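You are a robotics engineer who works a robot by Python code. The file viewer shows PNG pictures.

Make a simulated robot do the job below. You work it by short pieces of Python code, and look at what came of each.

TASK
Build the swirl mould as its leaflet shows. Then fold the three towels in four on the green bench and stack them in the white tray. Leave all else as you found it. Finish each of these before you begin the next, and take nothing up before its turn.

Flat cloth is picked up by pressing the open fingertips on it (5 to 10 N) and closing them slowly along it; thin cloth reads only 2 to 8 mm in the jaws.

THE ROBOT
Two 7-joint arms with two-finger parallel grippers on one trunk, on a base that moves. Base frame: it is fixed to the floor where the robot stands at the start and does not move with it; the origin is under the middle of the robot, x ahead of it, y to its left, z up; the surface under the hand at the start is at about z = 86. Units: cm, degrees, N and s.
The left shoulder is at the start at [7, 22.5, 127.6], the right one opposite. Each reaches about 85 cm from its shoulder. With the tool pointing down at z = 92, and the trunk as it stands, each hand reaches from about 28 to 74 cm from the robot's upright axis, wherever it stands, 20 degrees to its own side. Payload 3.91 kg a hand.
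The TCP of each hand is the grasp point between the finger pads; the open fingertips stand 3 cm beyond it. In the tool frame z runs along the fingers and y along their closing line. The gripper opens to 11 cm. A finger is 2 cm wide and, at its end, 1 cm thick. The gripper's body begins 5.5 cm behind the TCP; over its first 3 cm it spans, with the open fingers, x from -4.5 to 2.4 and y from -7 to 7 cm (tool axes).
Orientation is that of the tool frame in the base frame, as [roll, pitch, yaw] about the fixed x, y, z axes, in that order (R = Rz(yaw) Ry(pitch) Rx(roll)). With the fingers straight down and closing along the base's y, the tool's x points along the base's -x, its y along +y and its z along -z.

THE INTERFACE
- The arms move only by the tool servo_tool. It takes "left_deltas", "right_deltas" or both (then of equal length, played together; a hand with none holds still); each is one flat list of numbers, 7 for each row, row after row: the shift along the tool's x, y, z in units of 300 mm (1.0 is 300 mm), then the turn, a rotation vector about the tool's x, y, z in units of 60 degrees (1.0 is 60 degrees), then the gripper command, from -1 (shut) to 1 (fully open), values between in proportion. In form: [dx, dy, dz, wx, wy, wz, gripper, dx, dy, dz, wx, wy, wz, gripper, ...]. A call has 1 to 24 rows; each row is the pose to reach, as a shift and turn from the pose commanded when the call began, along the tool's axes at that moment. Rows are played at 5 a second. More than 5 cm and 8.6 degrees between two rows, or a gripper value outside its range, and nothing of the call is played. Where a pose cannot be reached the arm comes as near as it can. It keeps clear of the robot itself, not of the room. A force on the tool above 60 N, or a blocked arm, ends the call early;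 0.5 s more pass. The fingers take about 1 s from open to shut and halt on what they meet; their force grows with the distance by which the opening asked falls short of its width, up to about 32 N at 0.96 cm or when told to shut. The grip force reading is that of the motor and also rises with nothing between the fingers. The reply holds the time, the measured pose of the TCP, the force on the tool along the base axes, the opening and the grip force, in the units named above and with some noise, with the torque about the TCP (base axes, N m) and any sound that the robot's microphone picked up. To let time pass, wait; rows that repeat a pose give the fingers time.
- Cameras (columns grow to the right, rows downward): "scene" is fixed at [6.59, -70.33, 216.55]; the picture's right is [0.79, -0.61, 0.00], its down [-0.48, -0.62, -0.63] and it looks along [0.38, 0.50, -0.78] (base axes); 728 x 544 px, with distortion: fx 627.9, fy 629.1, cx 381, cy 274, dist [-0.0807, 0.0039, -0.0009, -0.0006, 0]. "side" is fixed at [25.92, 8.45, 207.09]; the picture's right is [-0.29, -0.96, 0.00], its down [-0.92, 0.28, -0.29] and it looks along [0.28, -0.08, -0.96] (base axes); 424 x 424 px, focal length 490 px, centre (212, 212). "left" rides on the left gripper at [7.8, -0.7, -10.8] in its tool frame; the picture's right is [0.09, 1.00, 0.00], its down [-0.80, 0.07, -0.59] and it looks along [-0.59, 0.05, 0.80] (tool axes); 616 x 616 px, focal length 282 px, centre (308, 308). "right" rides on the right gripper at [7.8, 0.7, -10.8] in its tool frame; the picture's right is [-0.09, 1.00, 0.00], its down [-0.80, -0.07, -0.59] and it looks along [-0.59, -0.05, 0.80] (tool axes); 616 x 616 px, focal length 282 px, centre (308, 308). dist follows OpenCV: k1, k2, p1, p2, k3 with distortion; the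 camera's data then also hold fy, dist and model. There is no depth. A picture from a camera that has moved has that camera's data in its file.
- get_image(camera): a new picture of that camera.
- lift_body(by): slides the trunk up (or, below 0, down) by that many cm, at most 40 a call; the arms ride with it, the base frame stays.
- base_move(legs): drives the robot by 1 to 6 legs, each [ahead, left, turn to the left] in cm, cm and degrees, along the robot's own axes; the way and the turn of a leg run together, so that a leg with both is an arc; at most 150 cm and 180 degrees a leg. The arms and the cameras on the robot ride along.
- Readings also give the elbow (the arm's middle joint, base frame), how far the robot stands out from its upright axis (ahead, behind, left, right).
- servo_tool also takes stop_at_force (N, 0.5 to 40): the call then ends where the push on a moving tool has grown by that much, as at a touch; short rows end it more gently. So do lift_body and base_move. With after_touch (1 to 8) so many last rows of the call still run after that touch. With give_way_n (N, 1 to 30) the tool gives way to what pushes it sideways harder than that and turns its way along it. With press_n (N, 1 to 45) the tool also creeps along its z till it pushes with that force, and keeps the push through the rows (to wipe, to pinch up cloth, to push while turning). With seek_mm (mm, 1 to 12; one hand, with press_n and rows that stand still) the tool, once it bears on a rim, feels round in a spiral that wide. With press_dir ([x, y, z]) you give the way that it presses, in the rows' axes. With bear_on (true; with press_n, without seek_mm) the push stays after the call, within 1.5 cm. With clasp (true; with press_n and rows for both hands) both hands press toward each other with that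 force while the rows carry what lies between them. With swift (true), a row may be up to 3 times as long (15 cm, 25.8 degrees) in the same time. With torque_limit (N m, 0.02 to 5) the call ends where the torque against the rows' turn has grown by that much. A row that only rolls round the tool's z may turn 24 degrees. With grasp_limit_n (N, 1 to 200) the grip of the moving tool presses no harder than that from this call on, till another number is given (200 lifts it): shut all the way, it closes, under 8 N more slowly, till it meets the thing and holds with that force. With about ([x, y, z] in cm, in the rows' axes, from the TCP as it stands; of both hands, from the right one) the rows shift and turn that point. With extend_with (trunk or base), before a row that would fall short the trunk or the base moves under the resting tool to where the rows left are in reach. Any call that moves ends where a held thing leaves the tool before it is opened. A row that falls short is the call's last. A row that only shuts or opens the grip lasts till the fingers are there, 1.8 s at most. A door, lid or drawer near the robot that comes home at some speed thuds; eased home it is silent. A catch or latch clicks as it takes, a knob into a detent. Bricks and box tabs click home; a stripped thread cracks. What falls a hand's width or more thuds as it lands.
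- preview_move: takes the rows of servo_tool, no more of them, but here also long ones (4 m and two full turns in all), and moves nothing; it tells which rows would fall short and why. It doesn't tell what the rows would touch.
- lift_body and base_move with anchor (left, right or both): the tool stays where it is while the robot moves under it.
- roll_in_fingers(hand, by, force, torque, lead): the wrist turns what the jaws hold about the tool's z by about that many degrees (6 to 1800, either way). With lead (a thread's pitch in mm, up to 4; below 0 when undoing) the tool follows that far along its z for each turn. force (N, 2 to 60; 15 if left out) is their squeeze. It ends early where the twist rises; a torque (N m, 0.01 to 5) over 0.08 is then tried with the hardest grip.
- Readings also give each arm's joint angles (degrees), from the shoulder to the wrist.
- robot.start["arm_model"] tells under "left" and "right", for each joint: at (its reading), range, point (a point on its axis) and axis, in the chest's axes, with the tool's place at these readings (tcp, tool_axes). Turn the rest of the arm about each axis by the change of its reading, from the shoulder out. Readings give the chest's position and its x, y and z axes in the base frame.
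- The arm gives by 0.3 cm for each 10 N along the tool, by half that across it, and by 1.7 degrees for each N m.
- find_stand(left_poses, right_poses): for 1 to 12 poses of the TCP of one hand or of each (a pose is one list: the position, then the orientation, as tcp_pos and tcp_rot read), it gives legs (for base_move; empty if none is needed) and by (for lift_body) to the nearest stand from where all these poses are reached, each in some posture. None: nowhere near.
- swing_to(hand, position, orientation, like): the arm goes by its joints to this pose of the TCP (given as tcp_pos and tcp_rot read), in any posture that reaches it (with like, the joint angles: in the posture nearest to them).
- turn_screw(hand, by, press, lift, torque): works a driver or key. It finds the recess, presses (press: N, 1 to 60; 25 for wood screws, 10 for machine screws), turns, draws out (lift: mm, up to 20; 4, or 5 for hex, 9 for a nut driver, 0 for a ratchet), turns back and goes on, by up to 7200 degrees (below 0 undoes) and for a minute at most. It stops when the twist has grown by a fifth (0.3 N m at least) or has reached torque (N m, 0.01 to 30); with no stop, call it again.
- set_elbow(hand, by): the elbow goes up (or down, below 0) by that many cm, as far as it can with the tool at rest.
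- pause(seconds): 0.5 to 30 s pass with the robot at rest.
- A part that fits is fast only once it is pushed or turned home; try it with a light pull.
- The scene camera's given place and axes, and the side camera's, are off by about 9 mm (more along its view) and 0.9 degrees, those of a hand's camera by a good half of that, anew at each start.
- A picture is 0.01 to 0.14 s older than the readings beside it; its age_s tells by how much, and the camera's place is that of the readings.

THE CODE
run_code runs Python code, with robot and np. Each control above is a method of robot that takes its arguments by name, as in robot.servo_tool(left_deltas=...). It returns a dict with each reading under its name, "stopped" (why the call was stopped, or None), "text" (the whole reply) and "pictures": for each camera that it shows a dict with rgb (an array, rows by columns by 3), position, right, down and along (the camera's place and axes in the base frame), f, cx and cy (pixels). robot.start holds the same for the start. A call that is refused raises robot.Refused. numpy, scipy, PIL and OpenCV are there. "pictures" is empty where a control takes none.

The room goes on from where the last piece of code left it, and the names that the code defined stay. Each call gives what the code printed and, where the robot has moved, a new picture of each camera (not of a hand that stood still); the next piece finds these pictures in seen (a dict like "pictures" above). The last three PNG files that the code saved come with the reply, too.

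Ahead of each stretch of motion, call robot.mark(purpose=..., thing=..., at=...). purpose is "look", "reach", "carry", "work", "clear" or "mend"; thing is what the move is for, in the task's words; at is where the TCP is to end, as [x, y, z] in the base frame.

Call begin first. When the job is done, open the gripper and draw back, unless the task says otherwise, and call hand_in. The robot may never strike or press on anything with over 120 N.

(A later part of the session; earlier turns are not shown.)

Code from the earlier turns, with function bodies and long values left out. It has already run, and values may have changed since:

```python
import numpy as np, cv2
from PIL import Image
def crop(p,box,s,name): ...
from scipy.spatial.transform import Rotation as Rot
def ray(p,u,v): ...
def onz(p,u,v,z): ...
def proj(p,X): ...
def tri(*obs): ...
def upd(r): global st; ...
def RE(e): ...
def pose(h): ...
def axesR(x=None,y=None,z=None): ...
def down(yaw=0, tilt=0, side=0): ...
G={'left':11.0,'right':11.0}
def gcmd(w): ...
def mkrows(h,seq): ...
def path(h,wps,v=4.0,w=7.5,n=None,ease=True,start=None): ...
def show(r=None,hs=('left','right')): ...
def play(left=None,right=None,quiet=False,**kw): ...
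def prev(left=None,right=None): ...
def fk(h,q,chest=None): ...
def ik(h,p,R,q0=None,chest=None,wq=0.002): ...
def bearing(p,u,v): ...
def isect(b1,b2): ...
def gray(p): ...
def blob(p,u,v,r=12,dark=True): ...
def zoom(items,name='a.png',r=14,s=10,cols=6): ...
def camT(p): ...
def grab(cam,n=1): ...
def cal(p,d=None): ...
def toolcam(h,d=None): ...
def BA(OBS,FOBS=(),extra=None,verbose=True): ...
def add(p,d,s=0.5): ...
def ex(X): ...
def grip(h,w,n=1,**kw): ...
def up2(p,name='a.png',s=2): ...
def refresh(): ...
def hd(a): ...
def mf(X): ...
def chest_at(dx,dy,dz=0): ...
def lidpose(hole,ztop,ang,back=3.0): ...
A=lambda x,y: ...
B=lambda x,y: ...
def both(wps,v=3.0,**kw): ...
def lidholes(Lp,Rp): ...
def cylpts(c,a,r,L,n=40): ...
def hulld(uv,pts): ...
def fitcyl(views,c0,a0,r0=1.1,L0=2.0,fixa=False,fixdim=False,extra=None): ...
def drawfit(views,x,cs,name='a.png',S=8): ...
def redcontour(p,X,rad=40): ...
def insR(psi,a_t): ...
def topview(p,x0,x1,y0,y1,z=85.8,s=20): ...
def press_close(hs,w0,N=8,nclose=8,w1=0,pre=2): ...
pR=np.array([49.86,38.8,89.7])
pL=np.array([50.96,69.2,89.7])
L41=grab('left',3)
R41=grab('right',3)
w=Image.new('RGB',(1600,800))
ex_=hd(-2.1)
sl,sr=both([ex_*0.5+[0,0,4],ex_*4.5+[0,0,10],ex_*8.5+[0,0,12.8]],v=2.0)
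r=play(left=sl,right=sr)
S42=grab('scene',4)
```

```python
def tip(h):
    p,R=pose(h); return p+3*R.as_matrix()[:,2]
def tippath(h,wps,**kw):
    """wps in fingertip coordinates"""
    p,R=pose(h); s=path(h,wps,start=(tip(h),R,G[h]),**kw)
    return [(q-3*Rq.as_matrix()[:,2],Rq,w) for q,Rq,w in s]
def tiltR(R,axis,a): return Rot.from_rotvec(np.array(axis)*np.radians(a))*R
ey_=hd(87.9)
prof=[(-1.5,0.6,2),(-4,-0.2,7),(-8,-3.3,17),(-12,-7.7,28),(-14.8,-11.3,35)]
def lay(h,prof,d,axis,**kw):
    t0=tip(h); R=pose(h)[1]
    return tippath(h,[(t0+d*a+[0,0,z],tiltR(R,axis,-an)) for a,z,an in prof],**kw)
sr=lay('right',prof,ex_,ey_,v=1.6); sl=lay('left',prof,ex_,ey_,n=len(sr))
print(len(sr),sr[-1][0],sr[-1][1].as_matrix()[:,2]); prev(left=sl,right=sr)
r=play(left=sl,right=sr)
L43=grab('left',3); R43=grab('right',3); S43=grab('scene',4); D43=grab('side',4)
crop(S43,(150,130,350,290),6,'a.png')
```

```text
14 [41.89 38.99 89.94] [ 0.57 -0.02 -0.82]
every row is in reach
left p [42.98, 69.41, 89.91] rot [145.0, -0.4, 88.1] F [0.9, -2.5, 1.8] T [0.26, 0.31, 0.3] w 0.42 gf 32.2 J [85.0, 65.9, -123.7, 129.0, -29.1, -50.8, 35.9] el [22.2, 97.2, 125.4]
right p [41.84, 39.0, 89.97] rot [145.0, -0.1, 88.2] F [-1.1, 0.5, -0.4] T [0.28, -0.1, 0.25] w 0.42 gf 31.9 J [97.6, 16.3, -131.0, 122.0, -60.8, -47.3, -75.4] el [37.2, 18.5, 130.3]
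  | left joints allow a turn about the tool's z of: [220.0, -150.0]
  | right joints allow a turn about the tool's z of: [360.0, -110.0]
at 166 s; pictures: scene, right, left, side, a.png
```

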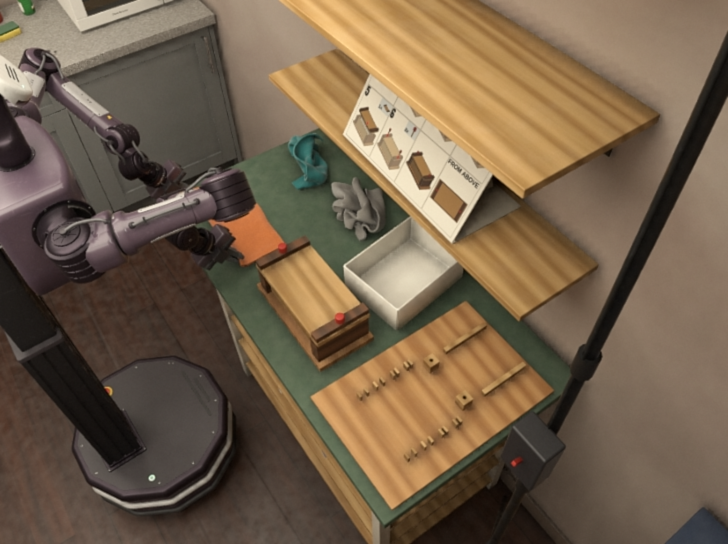

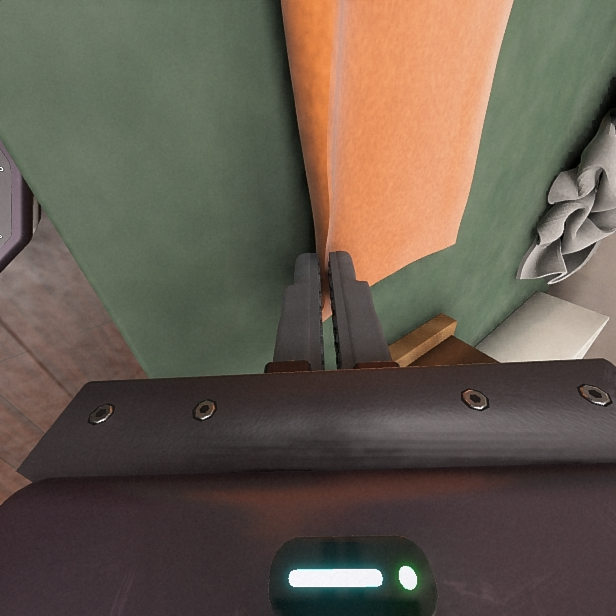

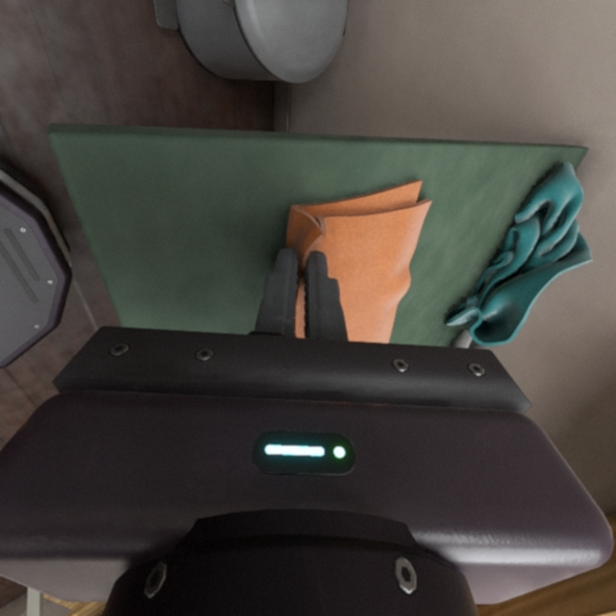

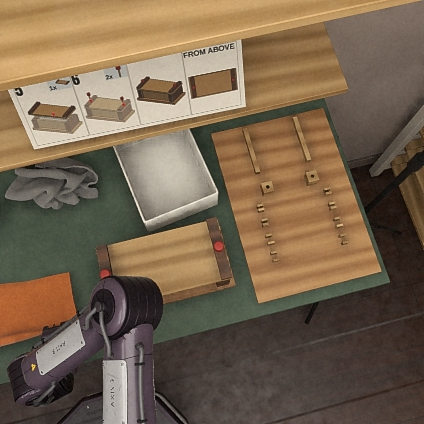

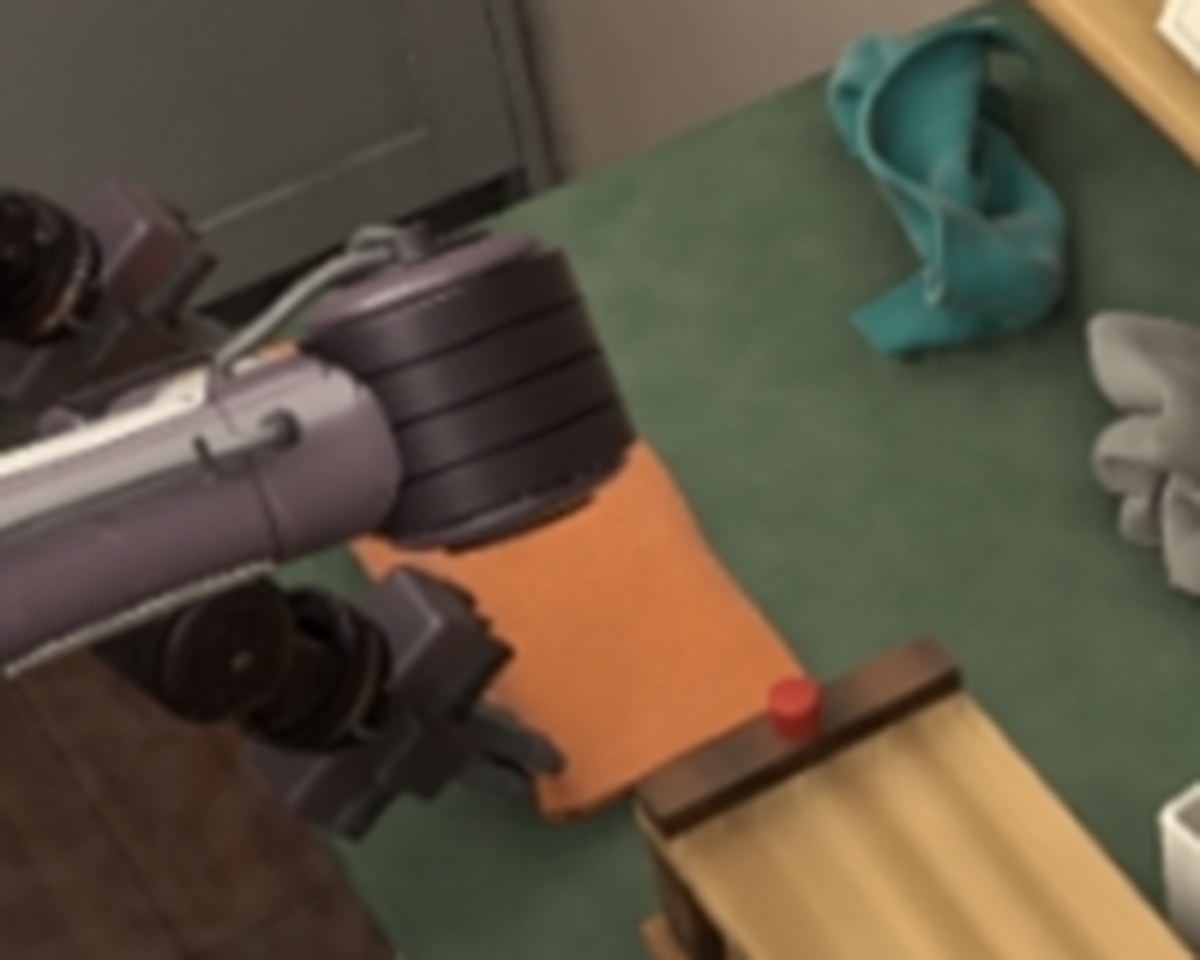

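```python
robot.mark(purpose='clear',thing='orange towel',at=[40,39,95])
r=upd(robot.servo_tool(left_deltas=[0,0,-0.3/30,0,0,0,gcmd(2.2)],right_deltas=[0,0,-0.3/30,0,0,0,gcmd(2.2)])); G['left']=G['right']=2.2
pl,Rl=pose('left'); pr,Rr=pose('right')
robot.mark(purpose='reach',thing='orange towel',at=[49,54,90])
sr=path('right',[(pr+[-1,0,4],Rr),([45,45,98],down(225,-10),4),([49,54,96],down(177.9),5.5)],v=3.5,w=8)
sl=path('left',[(pl+[-1,0,4],Rl),([47,77,104],tiltR(down(-92,10),ey_,-10),4.5)],n=len(sr))
print(len(sr)); prev(left=sl,right=sr)
r=play(left=sl,right=sr)
L44=grab('left',3); R44=grab('right',3); S44=grab('scene',4); D44=grab('side',4)
up2(L44); up2(R44,'b.png')
```

```text
16
every row is in reach
left p [46.94, 77.0, 103.96] rot [169.7, 10.2, 86.2] F [0.2, -0.8, 2.8] T [0.15, 0.01, 0.06] w 4.3 gf 0.1 J [107.5, 72.8, -106.1, 115.1, -73.9, 6.1, 40.5] el [18.9, 98.6, 130.4]
right p [49.0, 54.01, 96.0] rot [179.8, 0.0, -2.0] F [-1.3, -0.8, -0.4] T [-0.03, -0.22, -0.04] w 5.42 gf 0.1 J [97.8, -2.2, -110.8, 76.2, -71.3, 12.2, -9.2] el [37.8, 28.5, 131.1]
  | left joints allow a turn about the tool's z of: [210.0, -130.0]
  | right joints allow a turn about the tool's z of: [180.0, -190.0]
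at 172 s; pictures: scene, right, left, side, a.png, b.png
```

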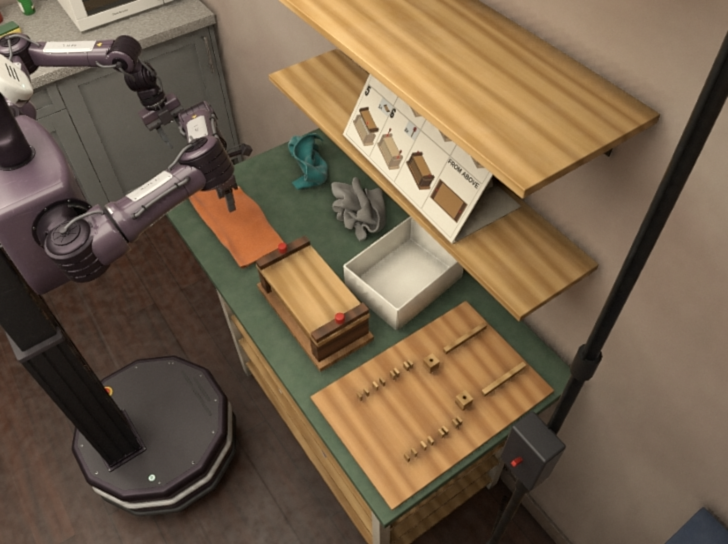

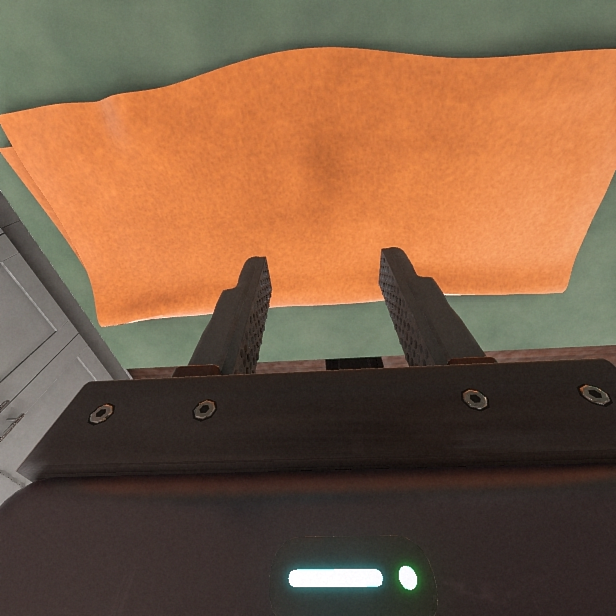

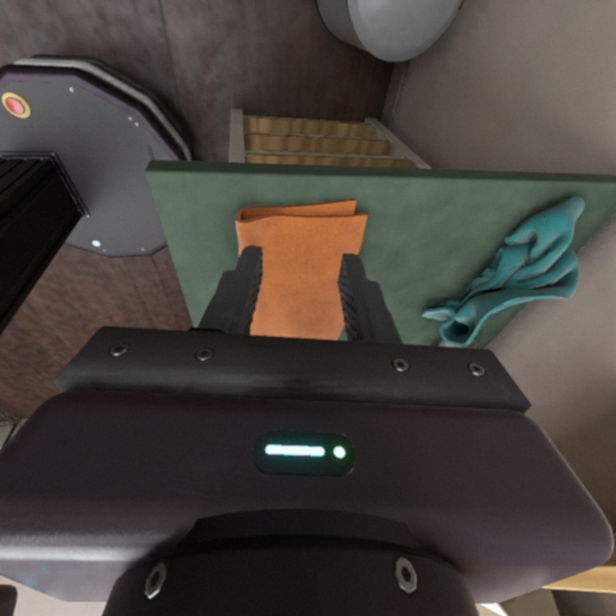

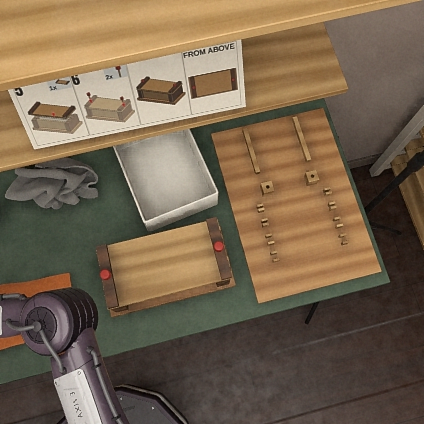

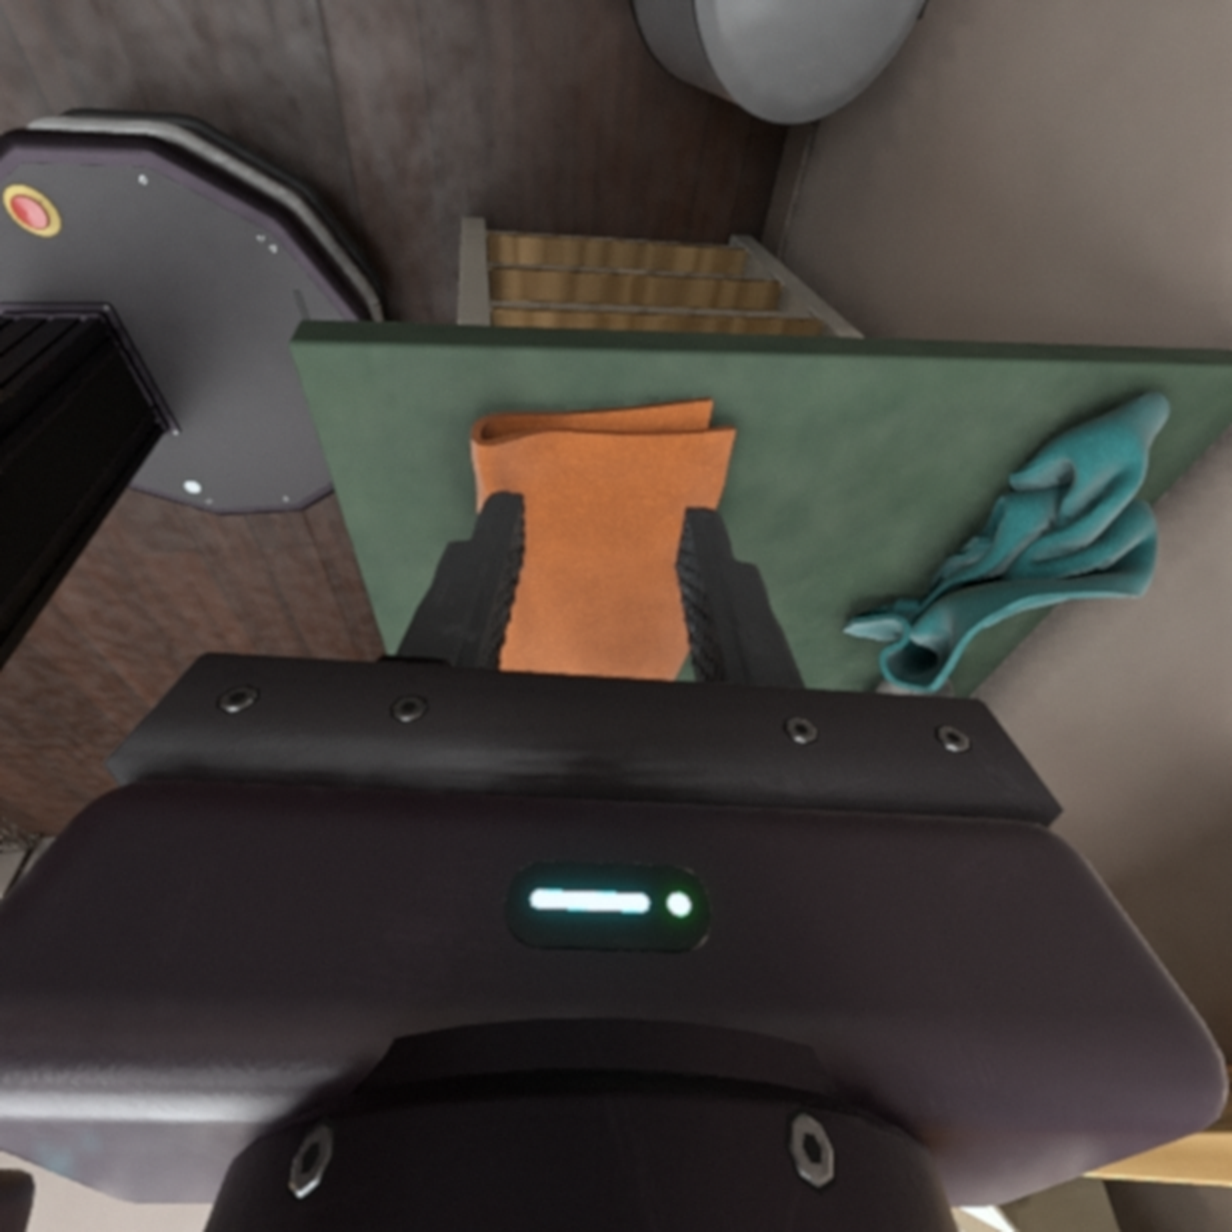

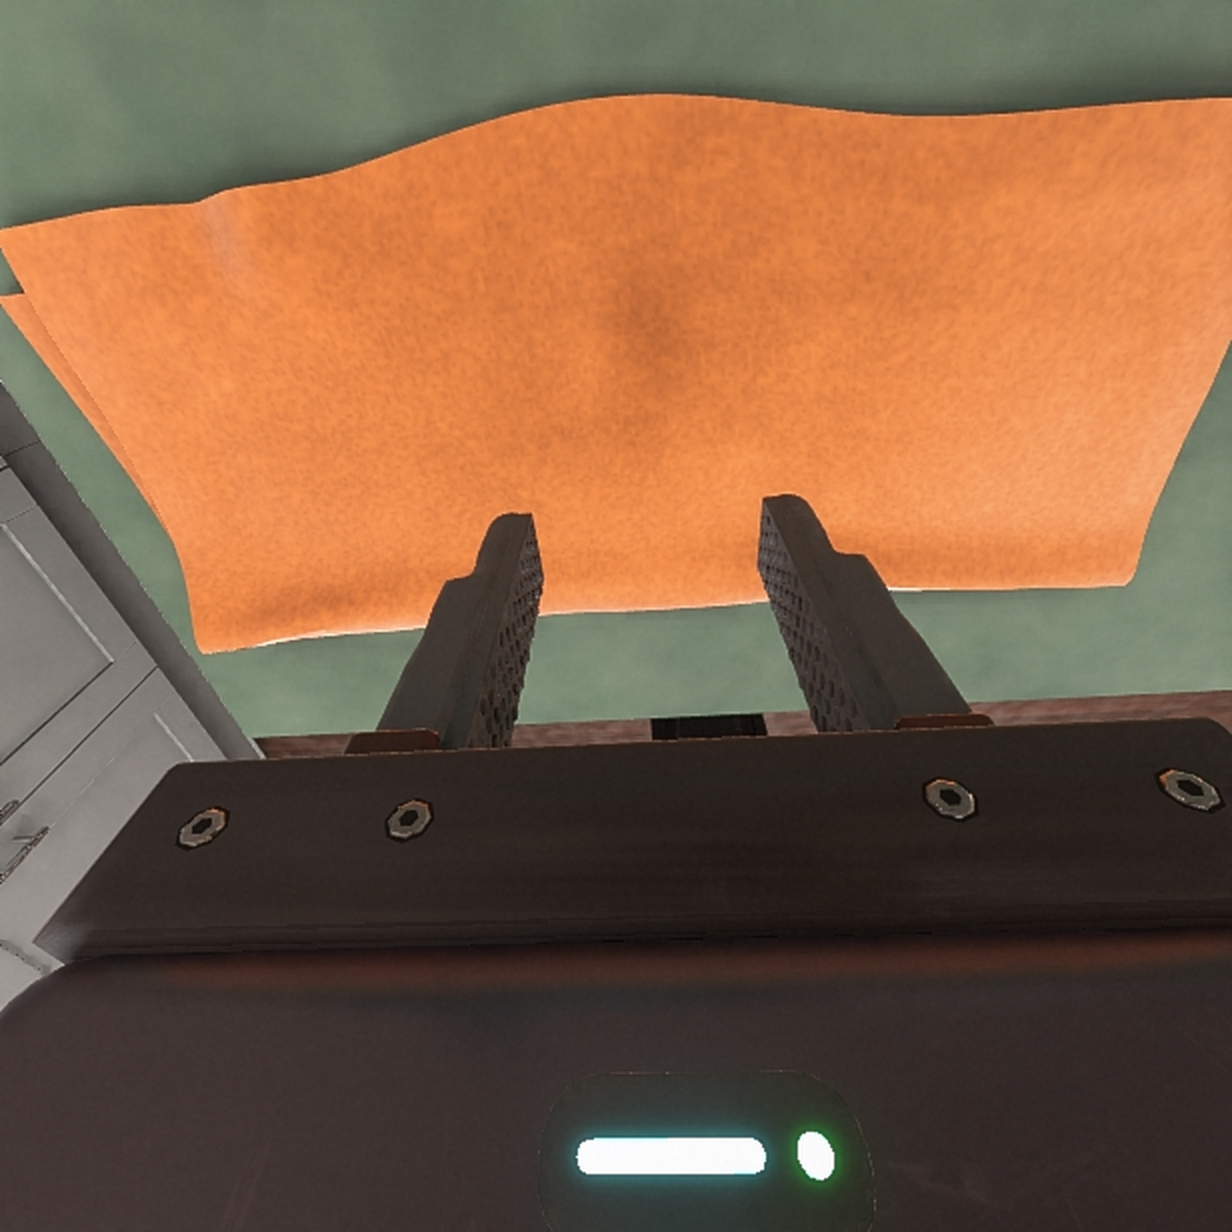

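```python
c=cal(R44)
for nm,uv,z in (('top FL',(0,115),87),('fold L',(101,326),87.6),('fold R',(566,292),87.6),('far mid',(325,47),87),('far R',(616,49),87),('right edge',(616,170),87),('fold mid',(320,305),87.3),('low L',(0,148),86.5)): print(nm,onz(c,*uv,z))
c=cal(L44)
for nm,uv,z in (('top FL',(368,214.5),87),('low FL',(356,200),86.5),('fold L',(237,217),87.2)): print(nm,onz(c,*uv,z))
c=cal(D44); print('D FR',onz(c,70,273,87))
w=Image.new('RGB',(1600,900)); w.paste(topview(R44,36,62,30,78,z=86.9,s=16),(0,0)); w.paste(topview(S44,36,62,30,78,z=86.9,s=16),(800,0)); w.paste(topview(D44,36,62,30,78,z=86.9,s=16),(0,450)); w.paste(topview(L44,36,62,30,78,z=86.9,s=16),(800,450)); w.save('a.png')
```

```text
top FL [57.15 70.76 87.  ]
fold L [42.77 72.92 87.6 ]
fold R [42.07 36.   87.6 ]
far mid [57.84 52.94 87.  ]
far R [56.14 38.97 87.  ]
right edge [50.44 36.14 87.  ]
fold mid [42.7  54.56 87.3 ]
low L [55.7  72.45 86.5 ]
top FL [57.14 71.33 87.  ]
low FL [55.65 72.77 86.5 ]
fold L [43.27 71.68 87.2 ]
D FR [55.77 35.57 87.  ]
at 172 s; pictures: a.png
```

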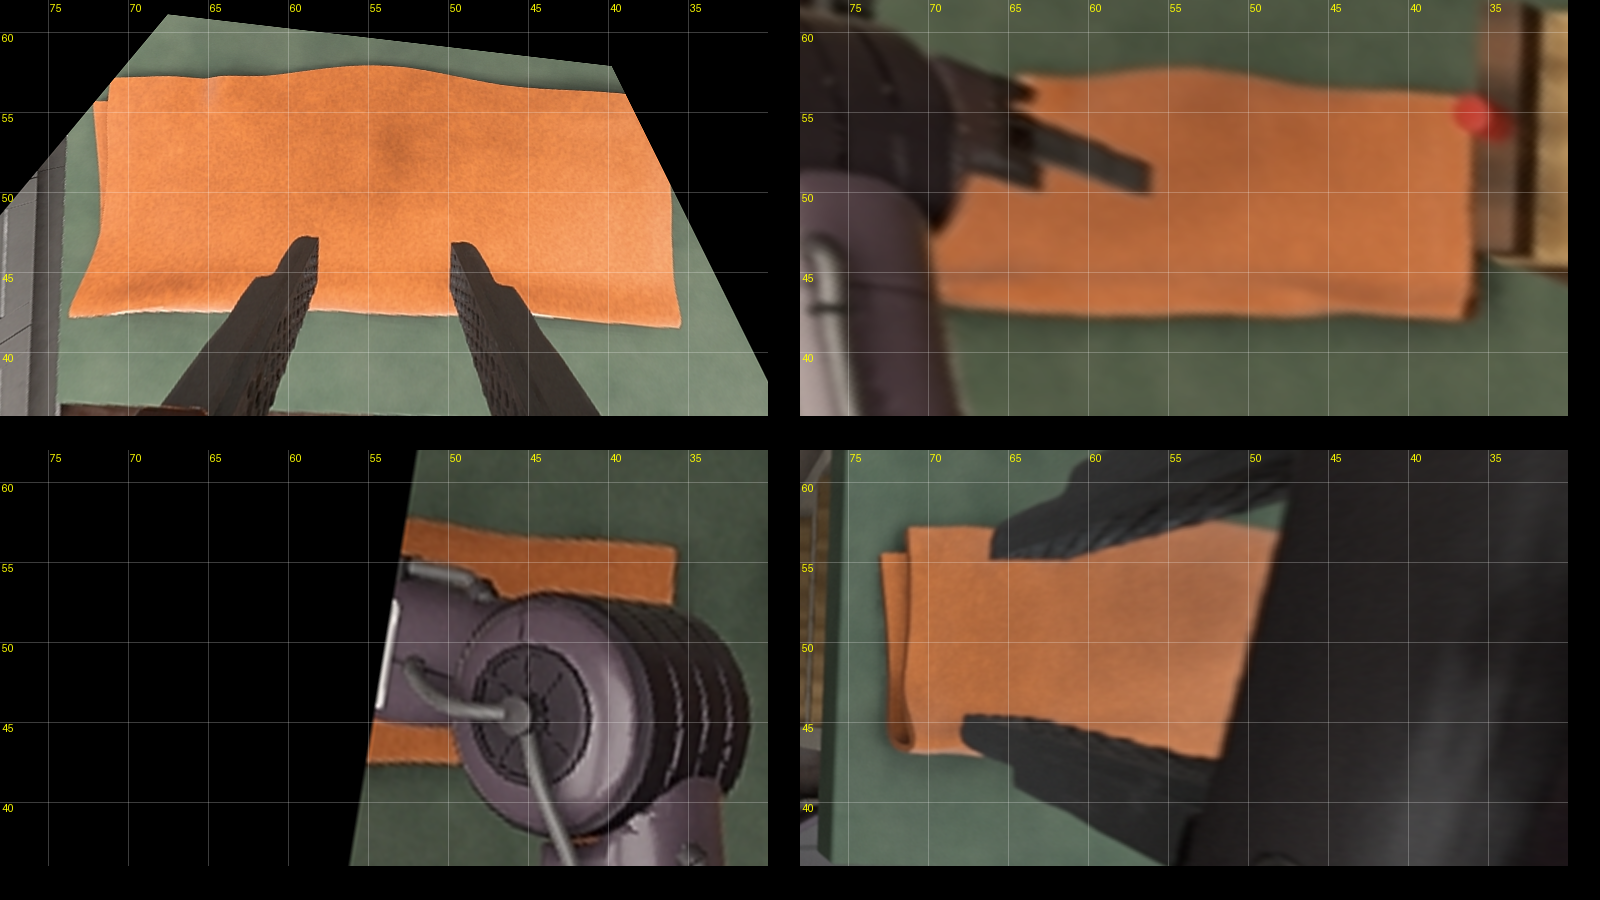

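```python
r=play(right=path('right',[([49.5,54.1,90.1],down(178.2),5.5)],v=2.0))
robot.mark(purpose='work',thing='orange towel',at=[49.5,54.1,89.6])
r=press_close(('right',),5.5,N=9,nclose=12,pre=4)
L45=grab('left',3); R45=grab('right',3); up2(R45)
```

```text
right p [49.51, 54.11, 90.12] rot [-179.9, -0.1, -2.1] F [-1.0, -1.1, 0.6] T [0.13, -0.05, 0.19] w 5.42 gf 0.1 J [91.3, -4.6, -114.9, 70.3, -66.4, 9.1, -11.7] el [37.9, 29.61, 127.6]
  | right joints allow a turn about the tool's z of: [190.0, -180.0]
right p [49.65, 54.15, 89.63] rot [-179.8, -0.1, -2.2] F [-0.9, 0.0, 8.8] T [-0.08, -0.3, 0.0] w 0.62 gf 15.2 J [90.6, -4.9, -115.2, 69.2, -66.0, 9.0, -12.2] el [37.81, 29.8, 127.2]
  | left_mean force: [0.26, -0.68, 2.85]
  | right_mean force: [-1.41, -0.24, 8.37]
  | right joints allow a turn about the tool's z of: [190.0, -180.0]
at 182 s; pictures: scene, right, side, a.png
```

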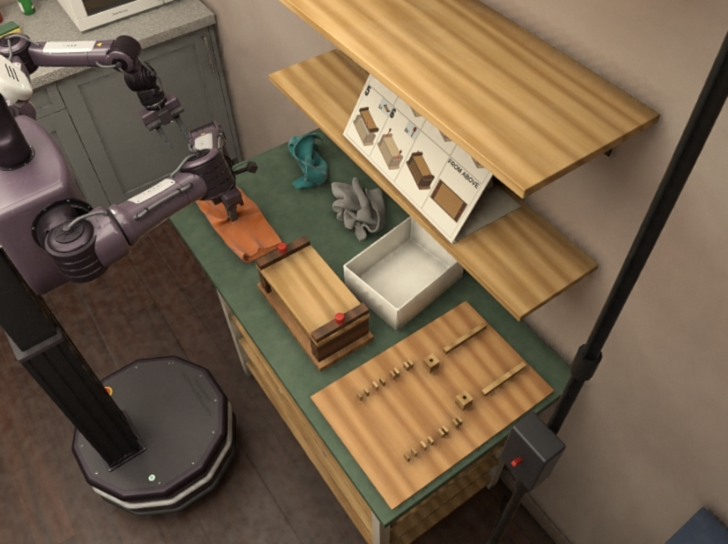

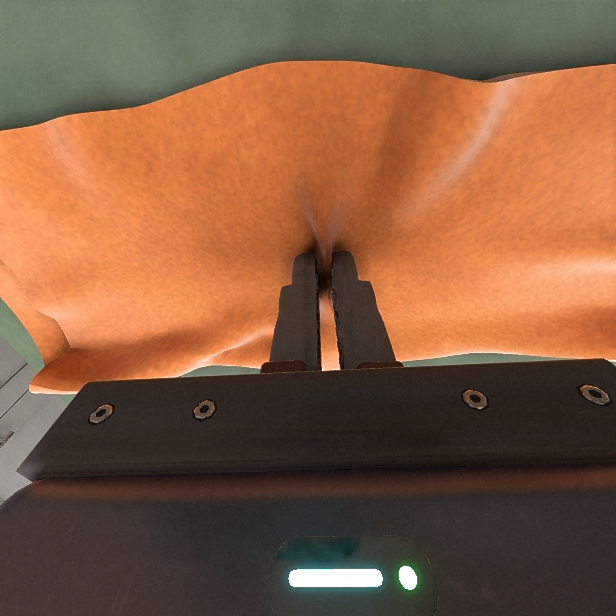

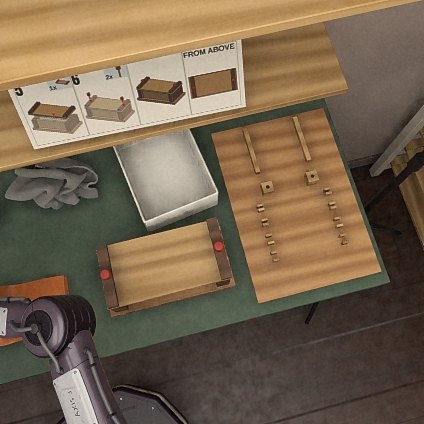

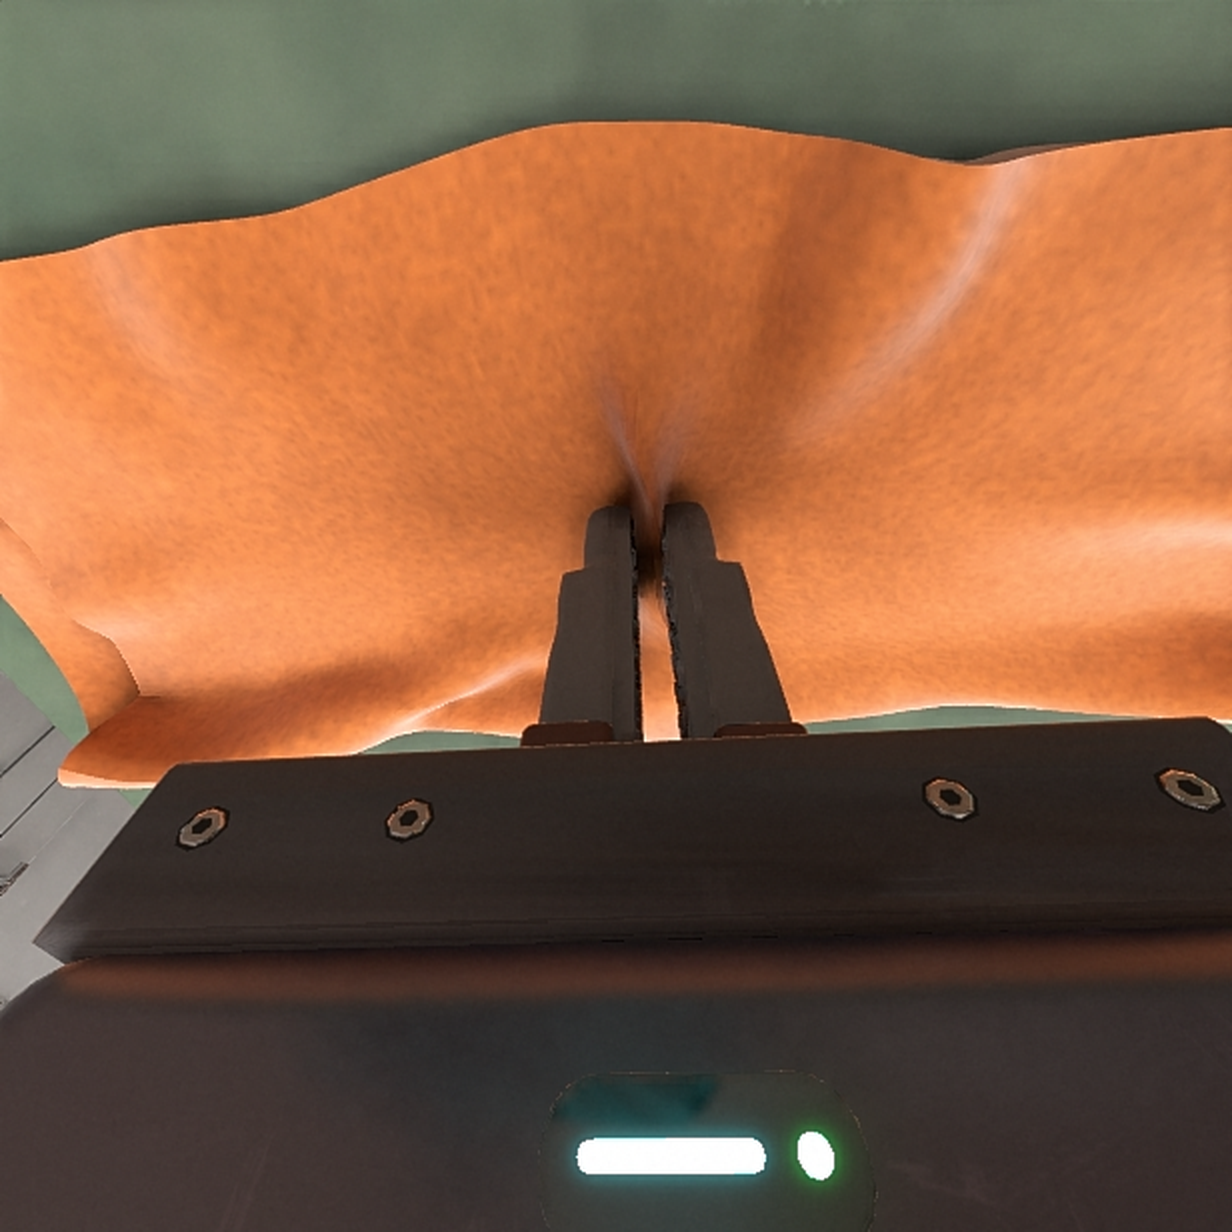

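```python
print(r['text'])
r2=robot.get_image(camera='left'); print(r2['text'])
S45=grab('scene',6); D45=grab('side',6); L45=grab('left',6)
crop(L45,(200,170,420,350),6,'a.png'); crop(S45,(170,150,310,280),8,'b.png'); crop(R45,(265,190,385,330),8,'c.png')
```

```text
clock: 182.2
left_tcp_pos: [46.92, 76.99, 103.98]
left_tcp_rot: [169.7, 10.2, 86.2]
left_ft_force: [0.3, -0.7, 2.9]
left_mean force: [0.26, -0.68, 2.85]
left_ft_torque: [0.17, 0.0, 0.08]
left_gripper_width: 4.3
left_finger_force: 0.0
left_joint angles: [107.5, 72.7, -106.1, 115.0, -73.9, 6.1, 40.5]
left_elbow: [19.0, 98.6, 130.4]
right_tcp_pos: [49.65, 54.15, 89.63]
right_tcp_rot: [-179.8, -0.1, -2.2]
right_ft_force: [-0.9, 0.0, 8.8]
right_mean force: [-1.41, -0.24, 8.37]
right_ft_torque: [-0.08, -0.3, 0.0]
right_gripper_width: 0.62
right_finger_force: 15.2
right_joint angles: [90.6, -4.9, -115.2, 69.2, -66.0, 9.0, -12.2]
right_elbow: [37.81, 29.8, 127.2]
right joints allow a turn about the tool's z of: [190.0, -180.0]
trunk travel left (down, up): [-77.2, 16.8]
robot x, y, heading: [1.2, 47.91, -0.4]
stands out: [59.0, 26.0, 58.0, 28.0]
chest position: [1.66, 48.4, 127.71]
chest axes: [[1.0, -0.0063, -0.0035], [0.0063, 1.0, -0.0019], [0.0035, 0.0019, 1.0]]
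taken
at 182 s; pictures: a.png, b.png, c.png
```

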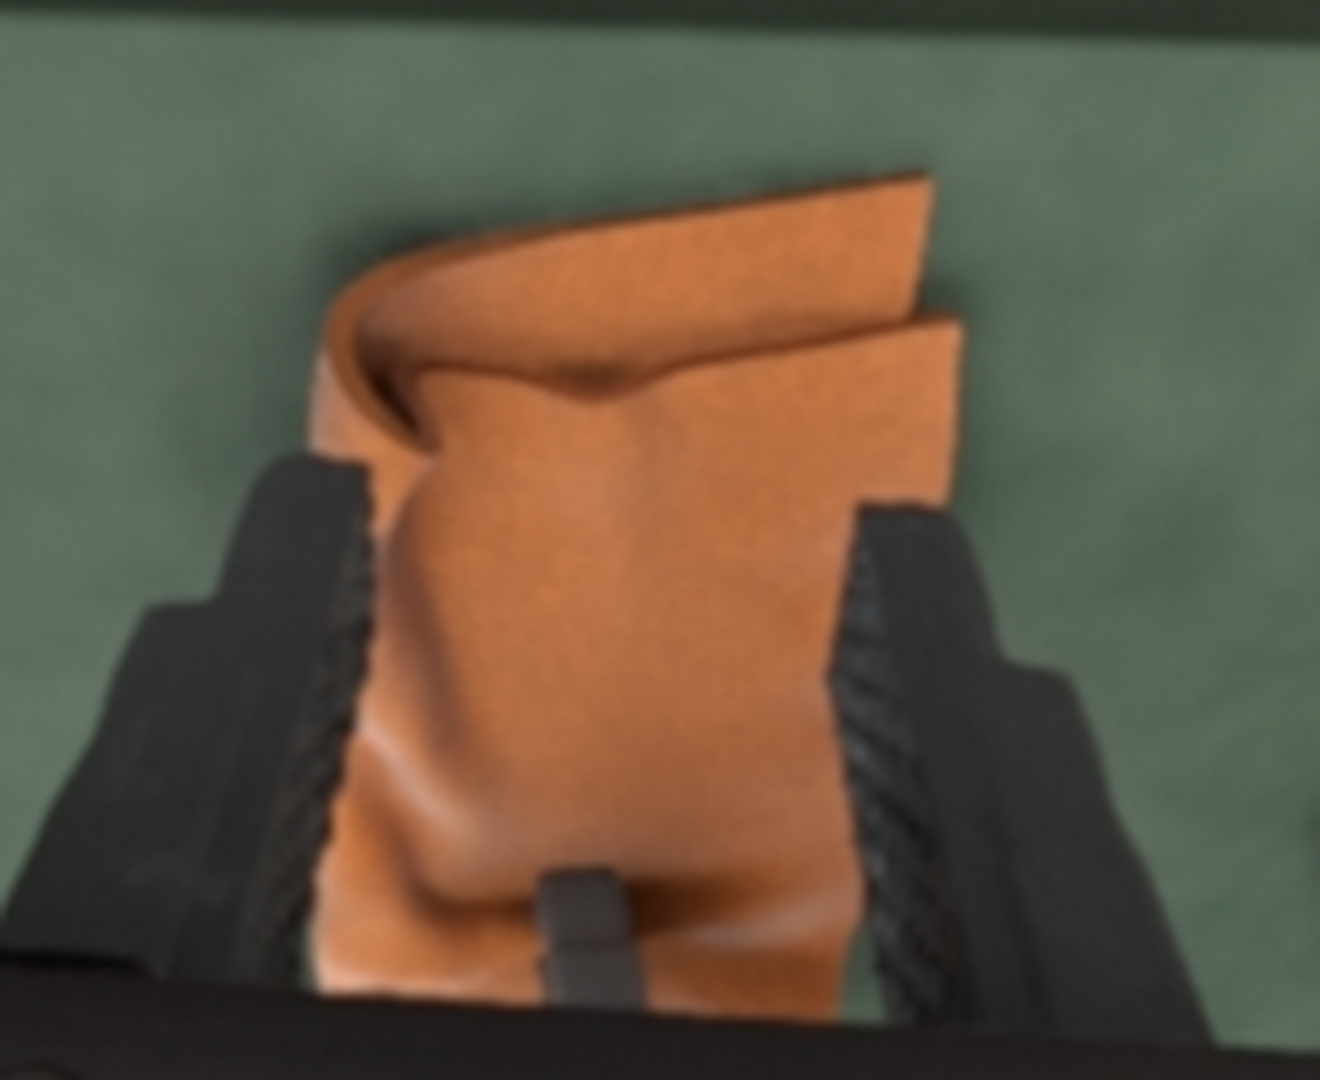

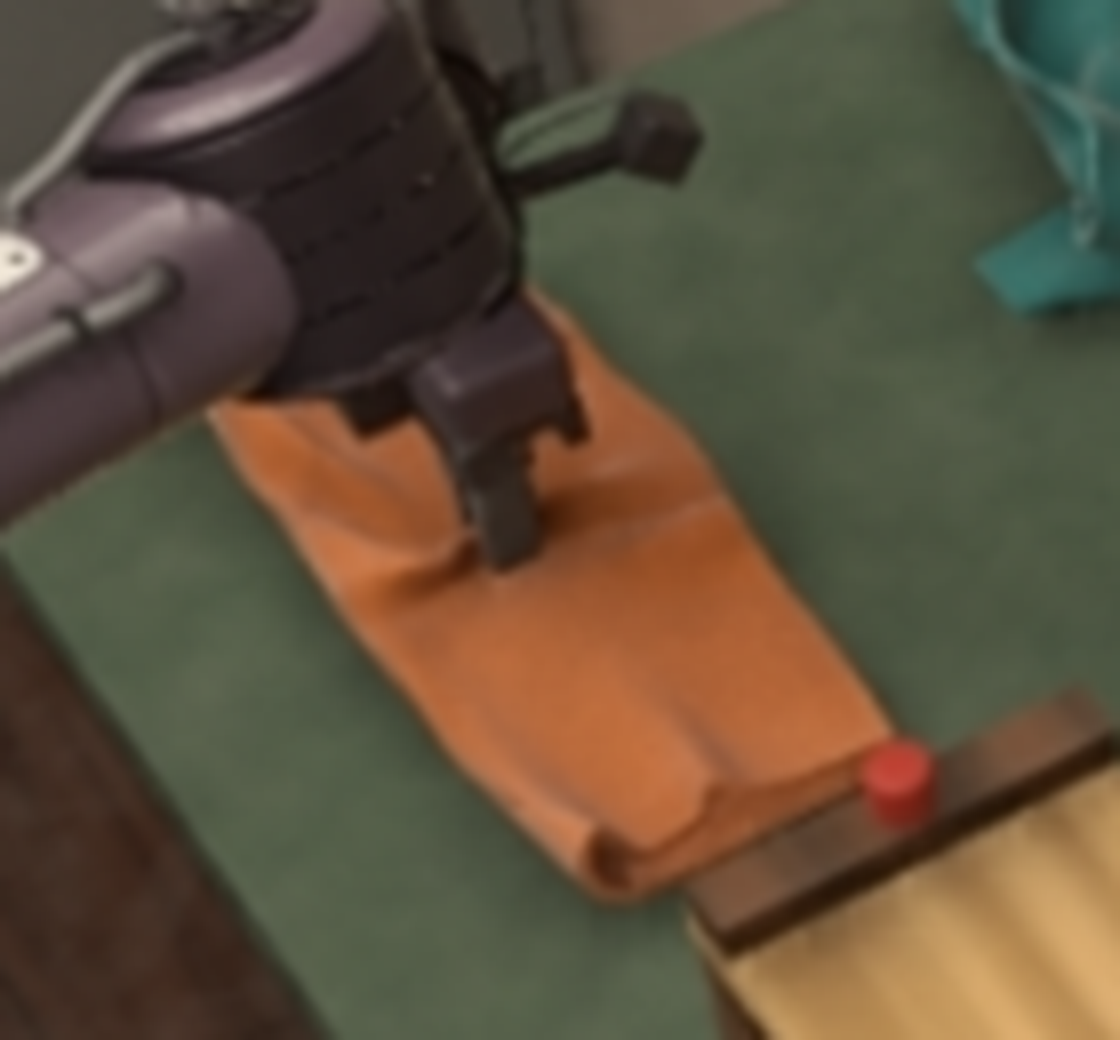

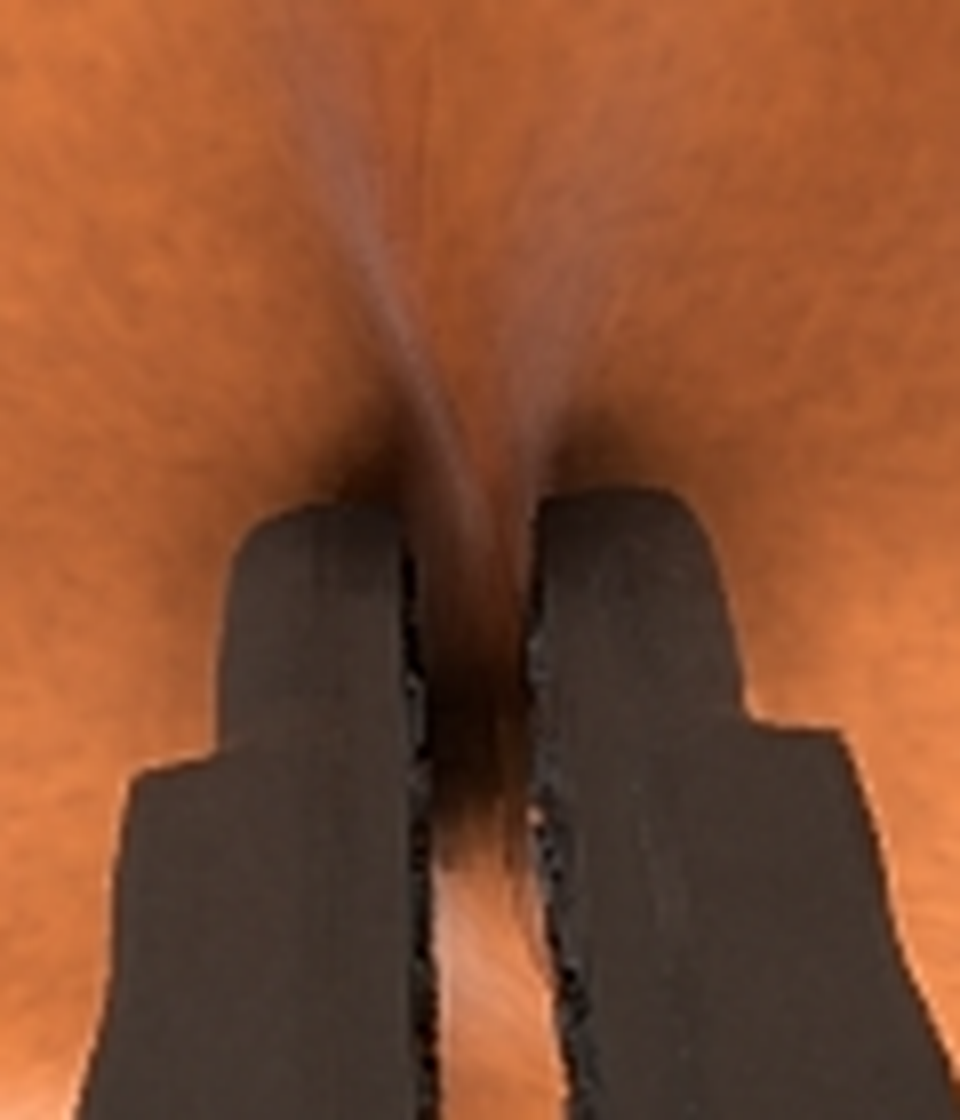

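```python
import inspect
ps=grab('scene',4); pl=grab('left',3); pr=grab('right',3)
up2(ps,'s.png'); up2(pl,'l.png'); up2(pr,'r.png')
print(pose('left'),pose('right'),G)
```

```text
(array([ 46.92,  76.99, 103.98]), Rotation.from_matrix(array([[ 0.07,  0.98,  0.17],
                            [ 0.98, -0.03, -0.19],
                            [-0.18,  0.18, -0.97]]))) (array([49.65, 54.15, 89.63]), Rotation.from_matrix(array([[ 1.  , -0.04,  0.  ],
                            [-0.04, -1.  ,  0.  ],
                            [ 0.  , -0.  , -1.  ]]))) {'left': np.float64(4.5), 'right': 0}
at 182 s; pictures: s.png, l.png, r.png
```

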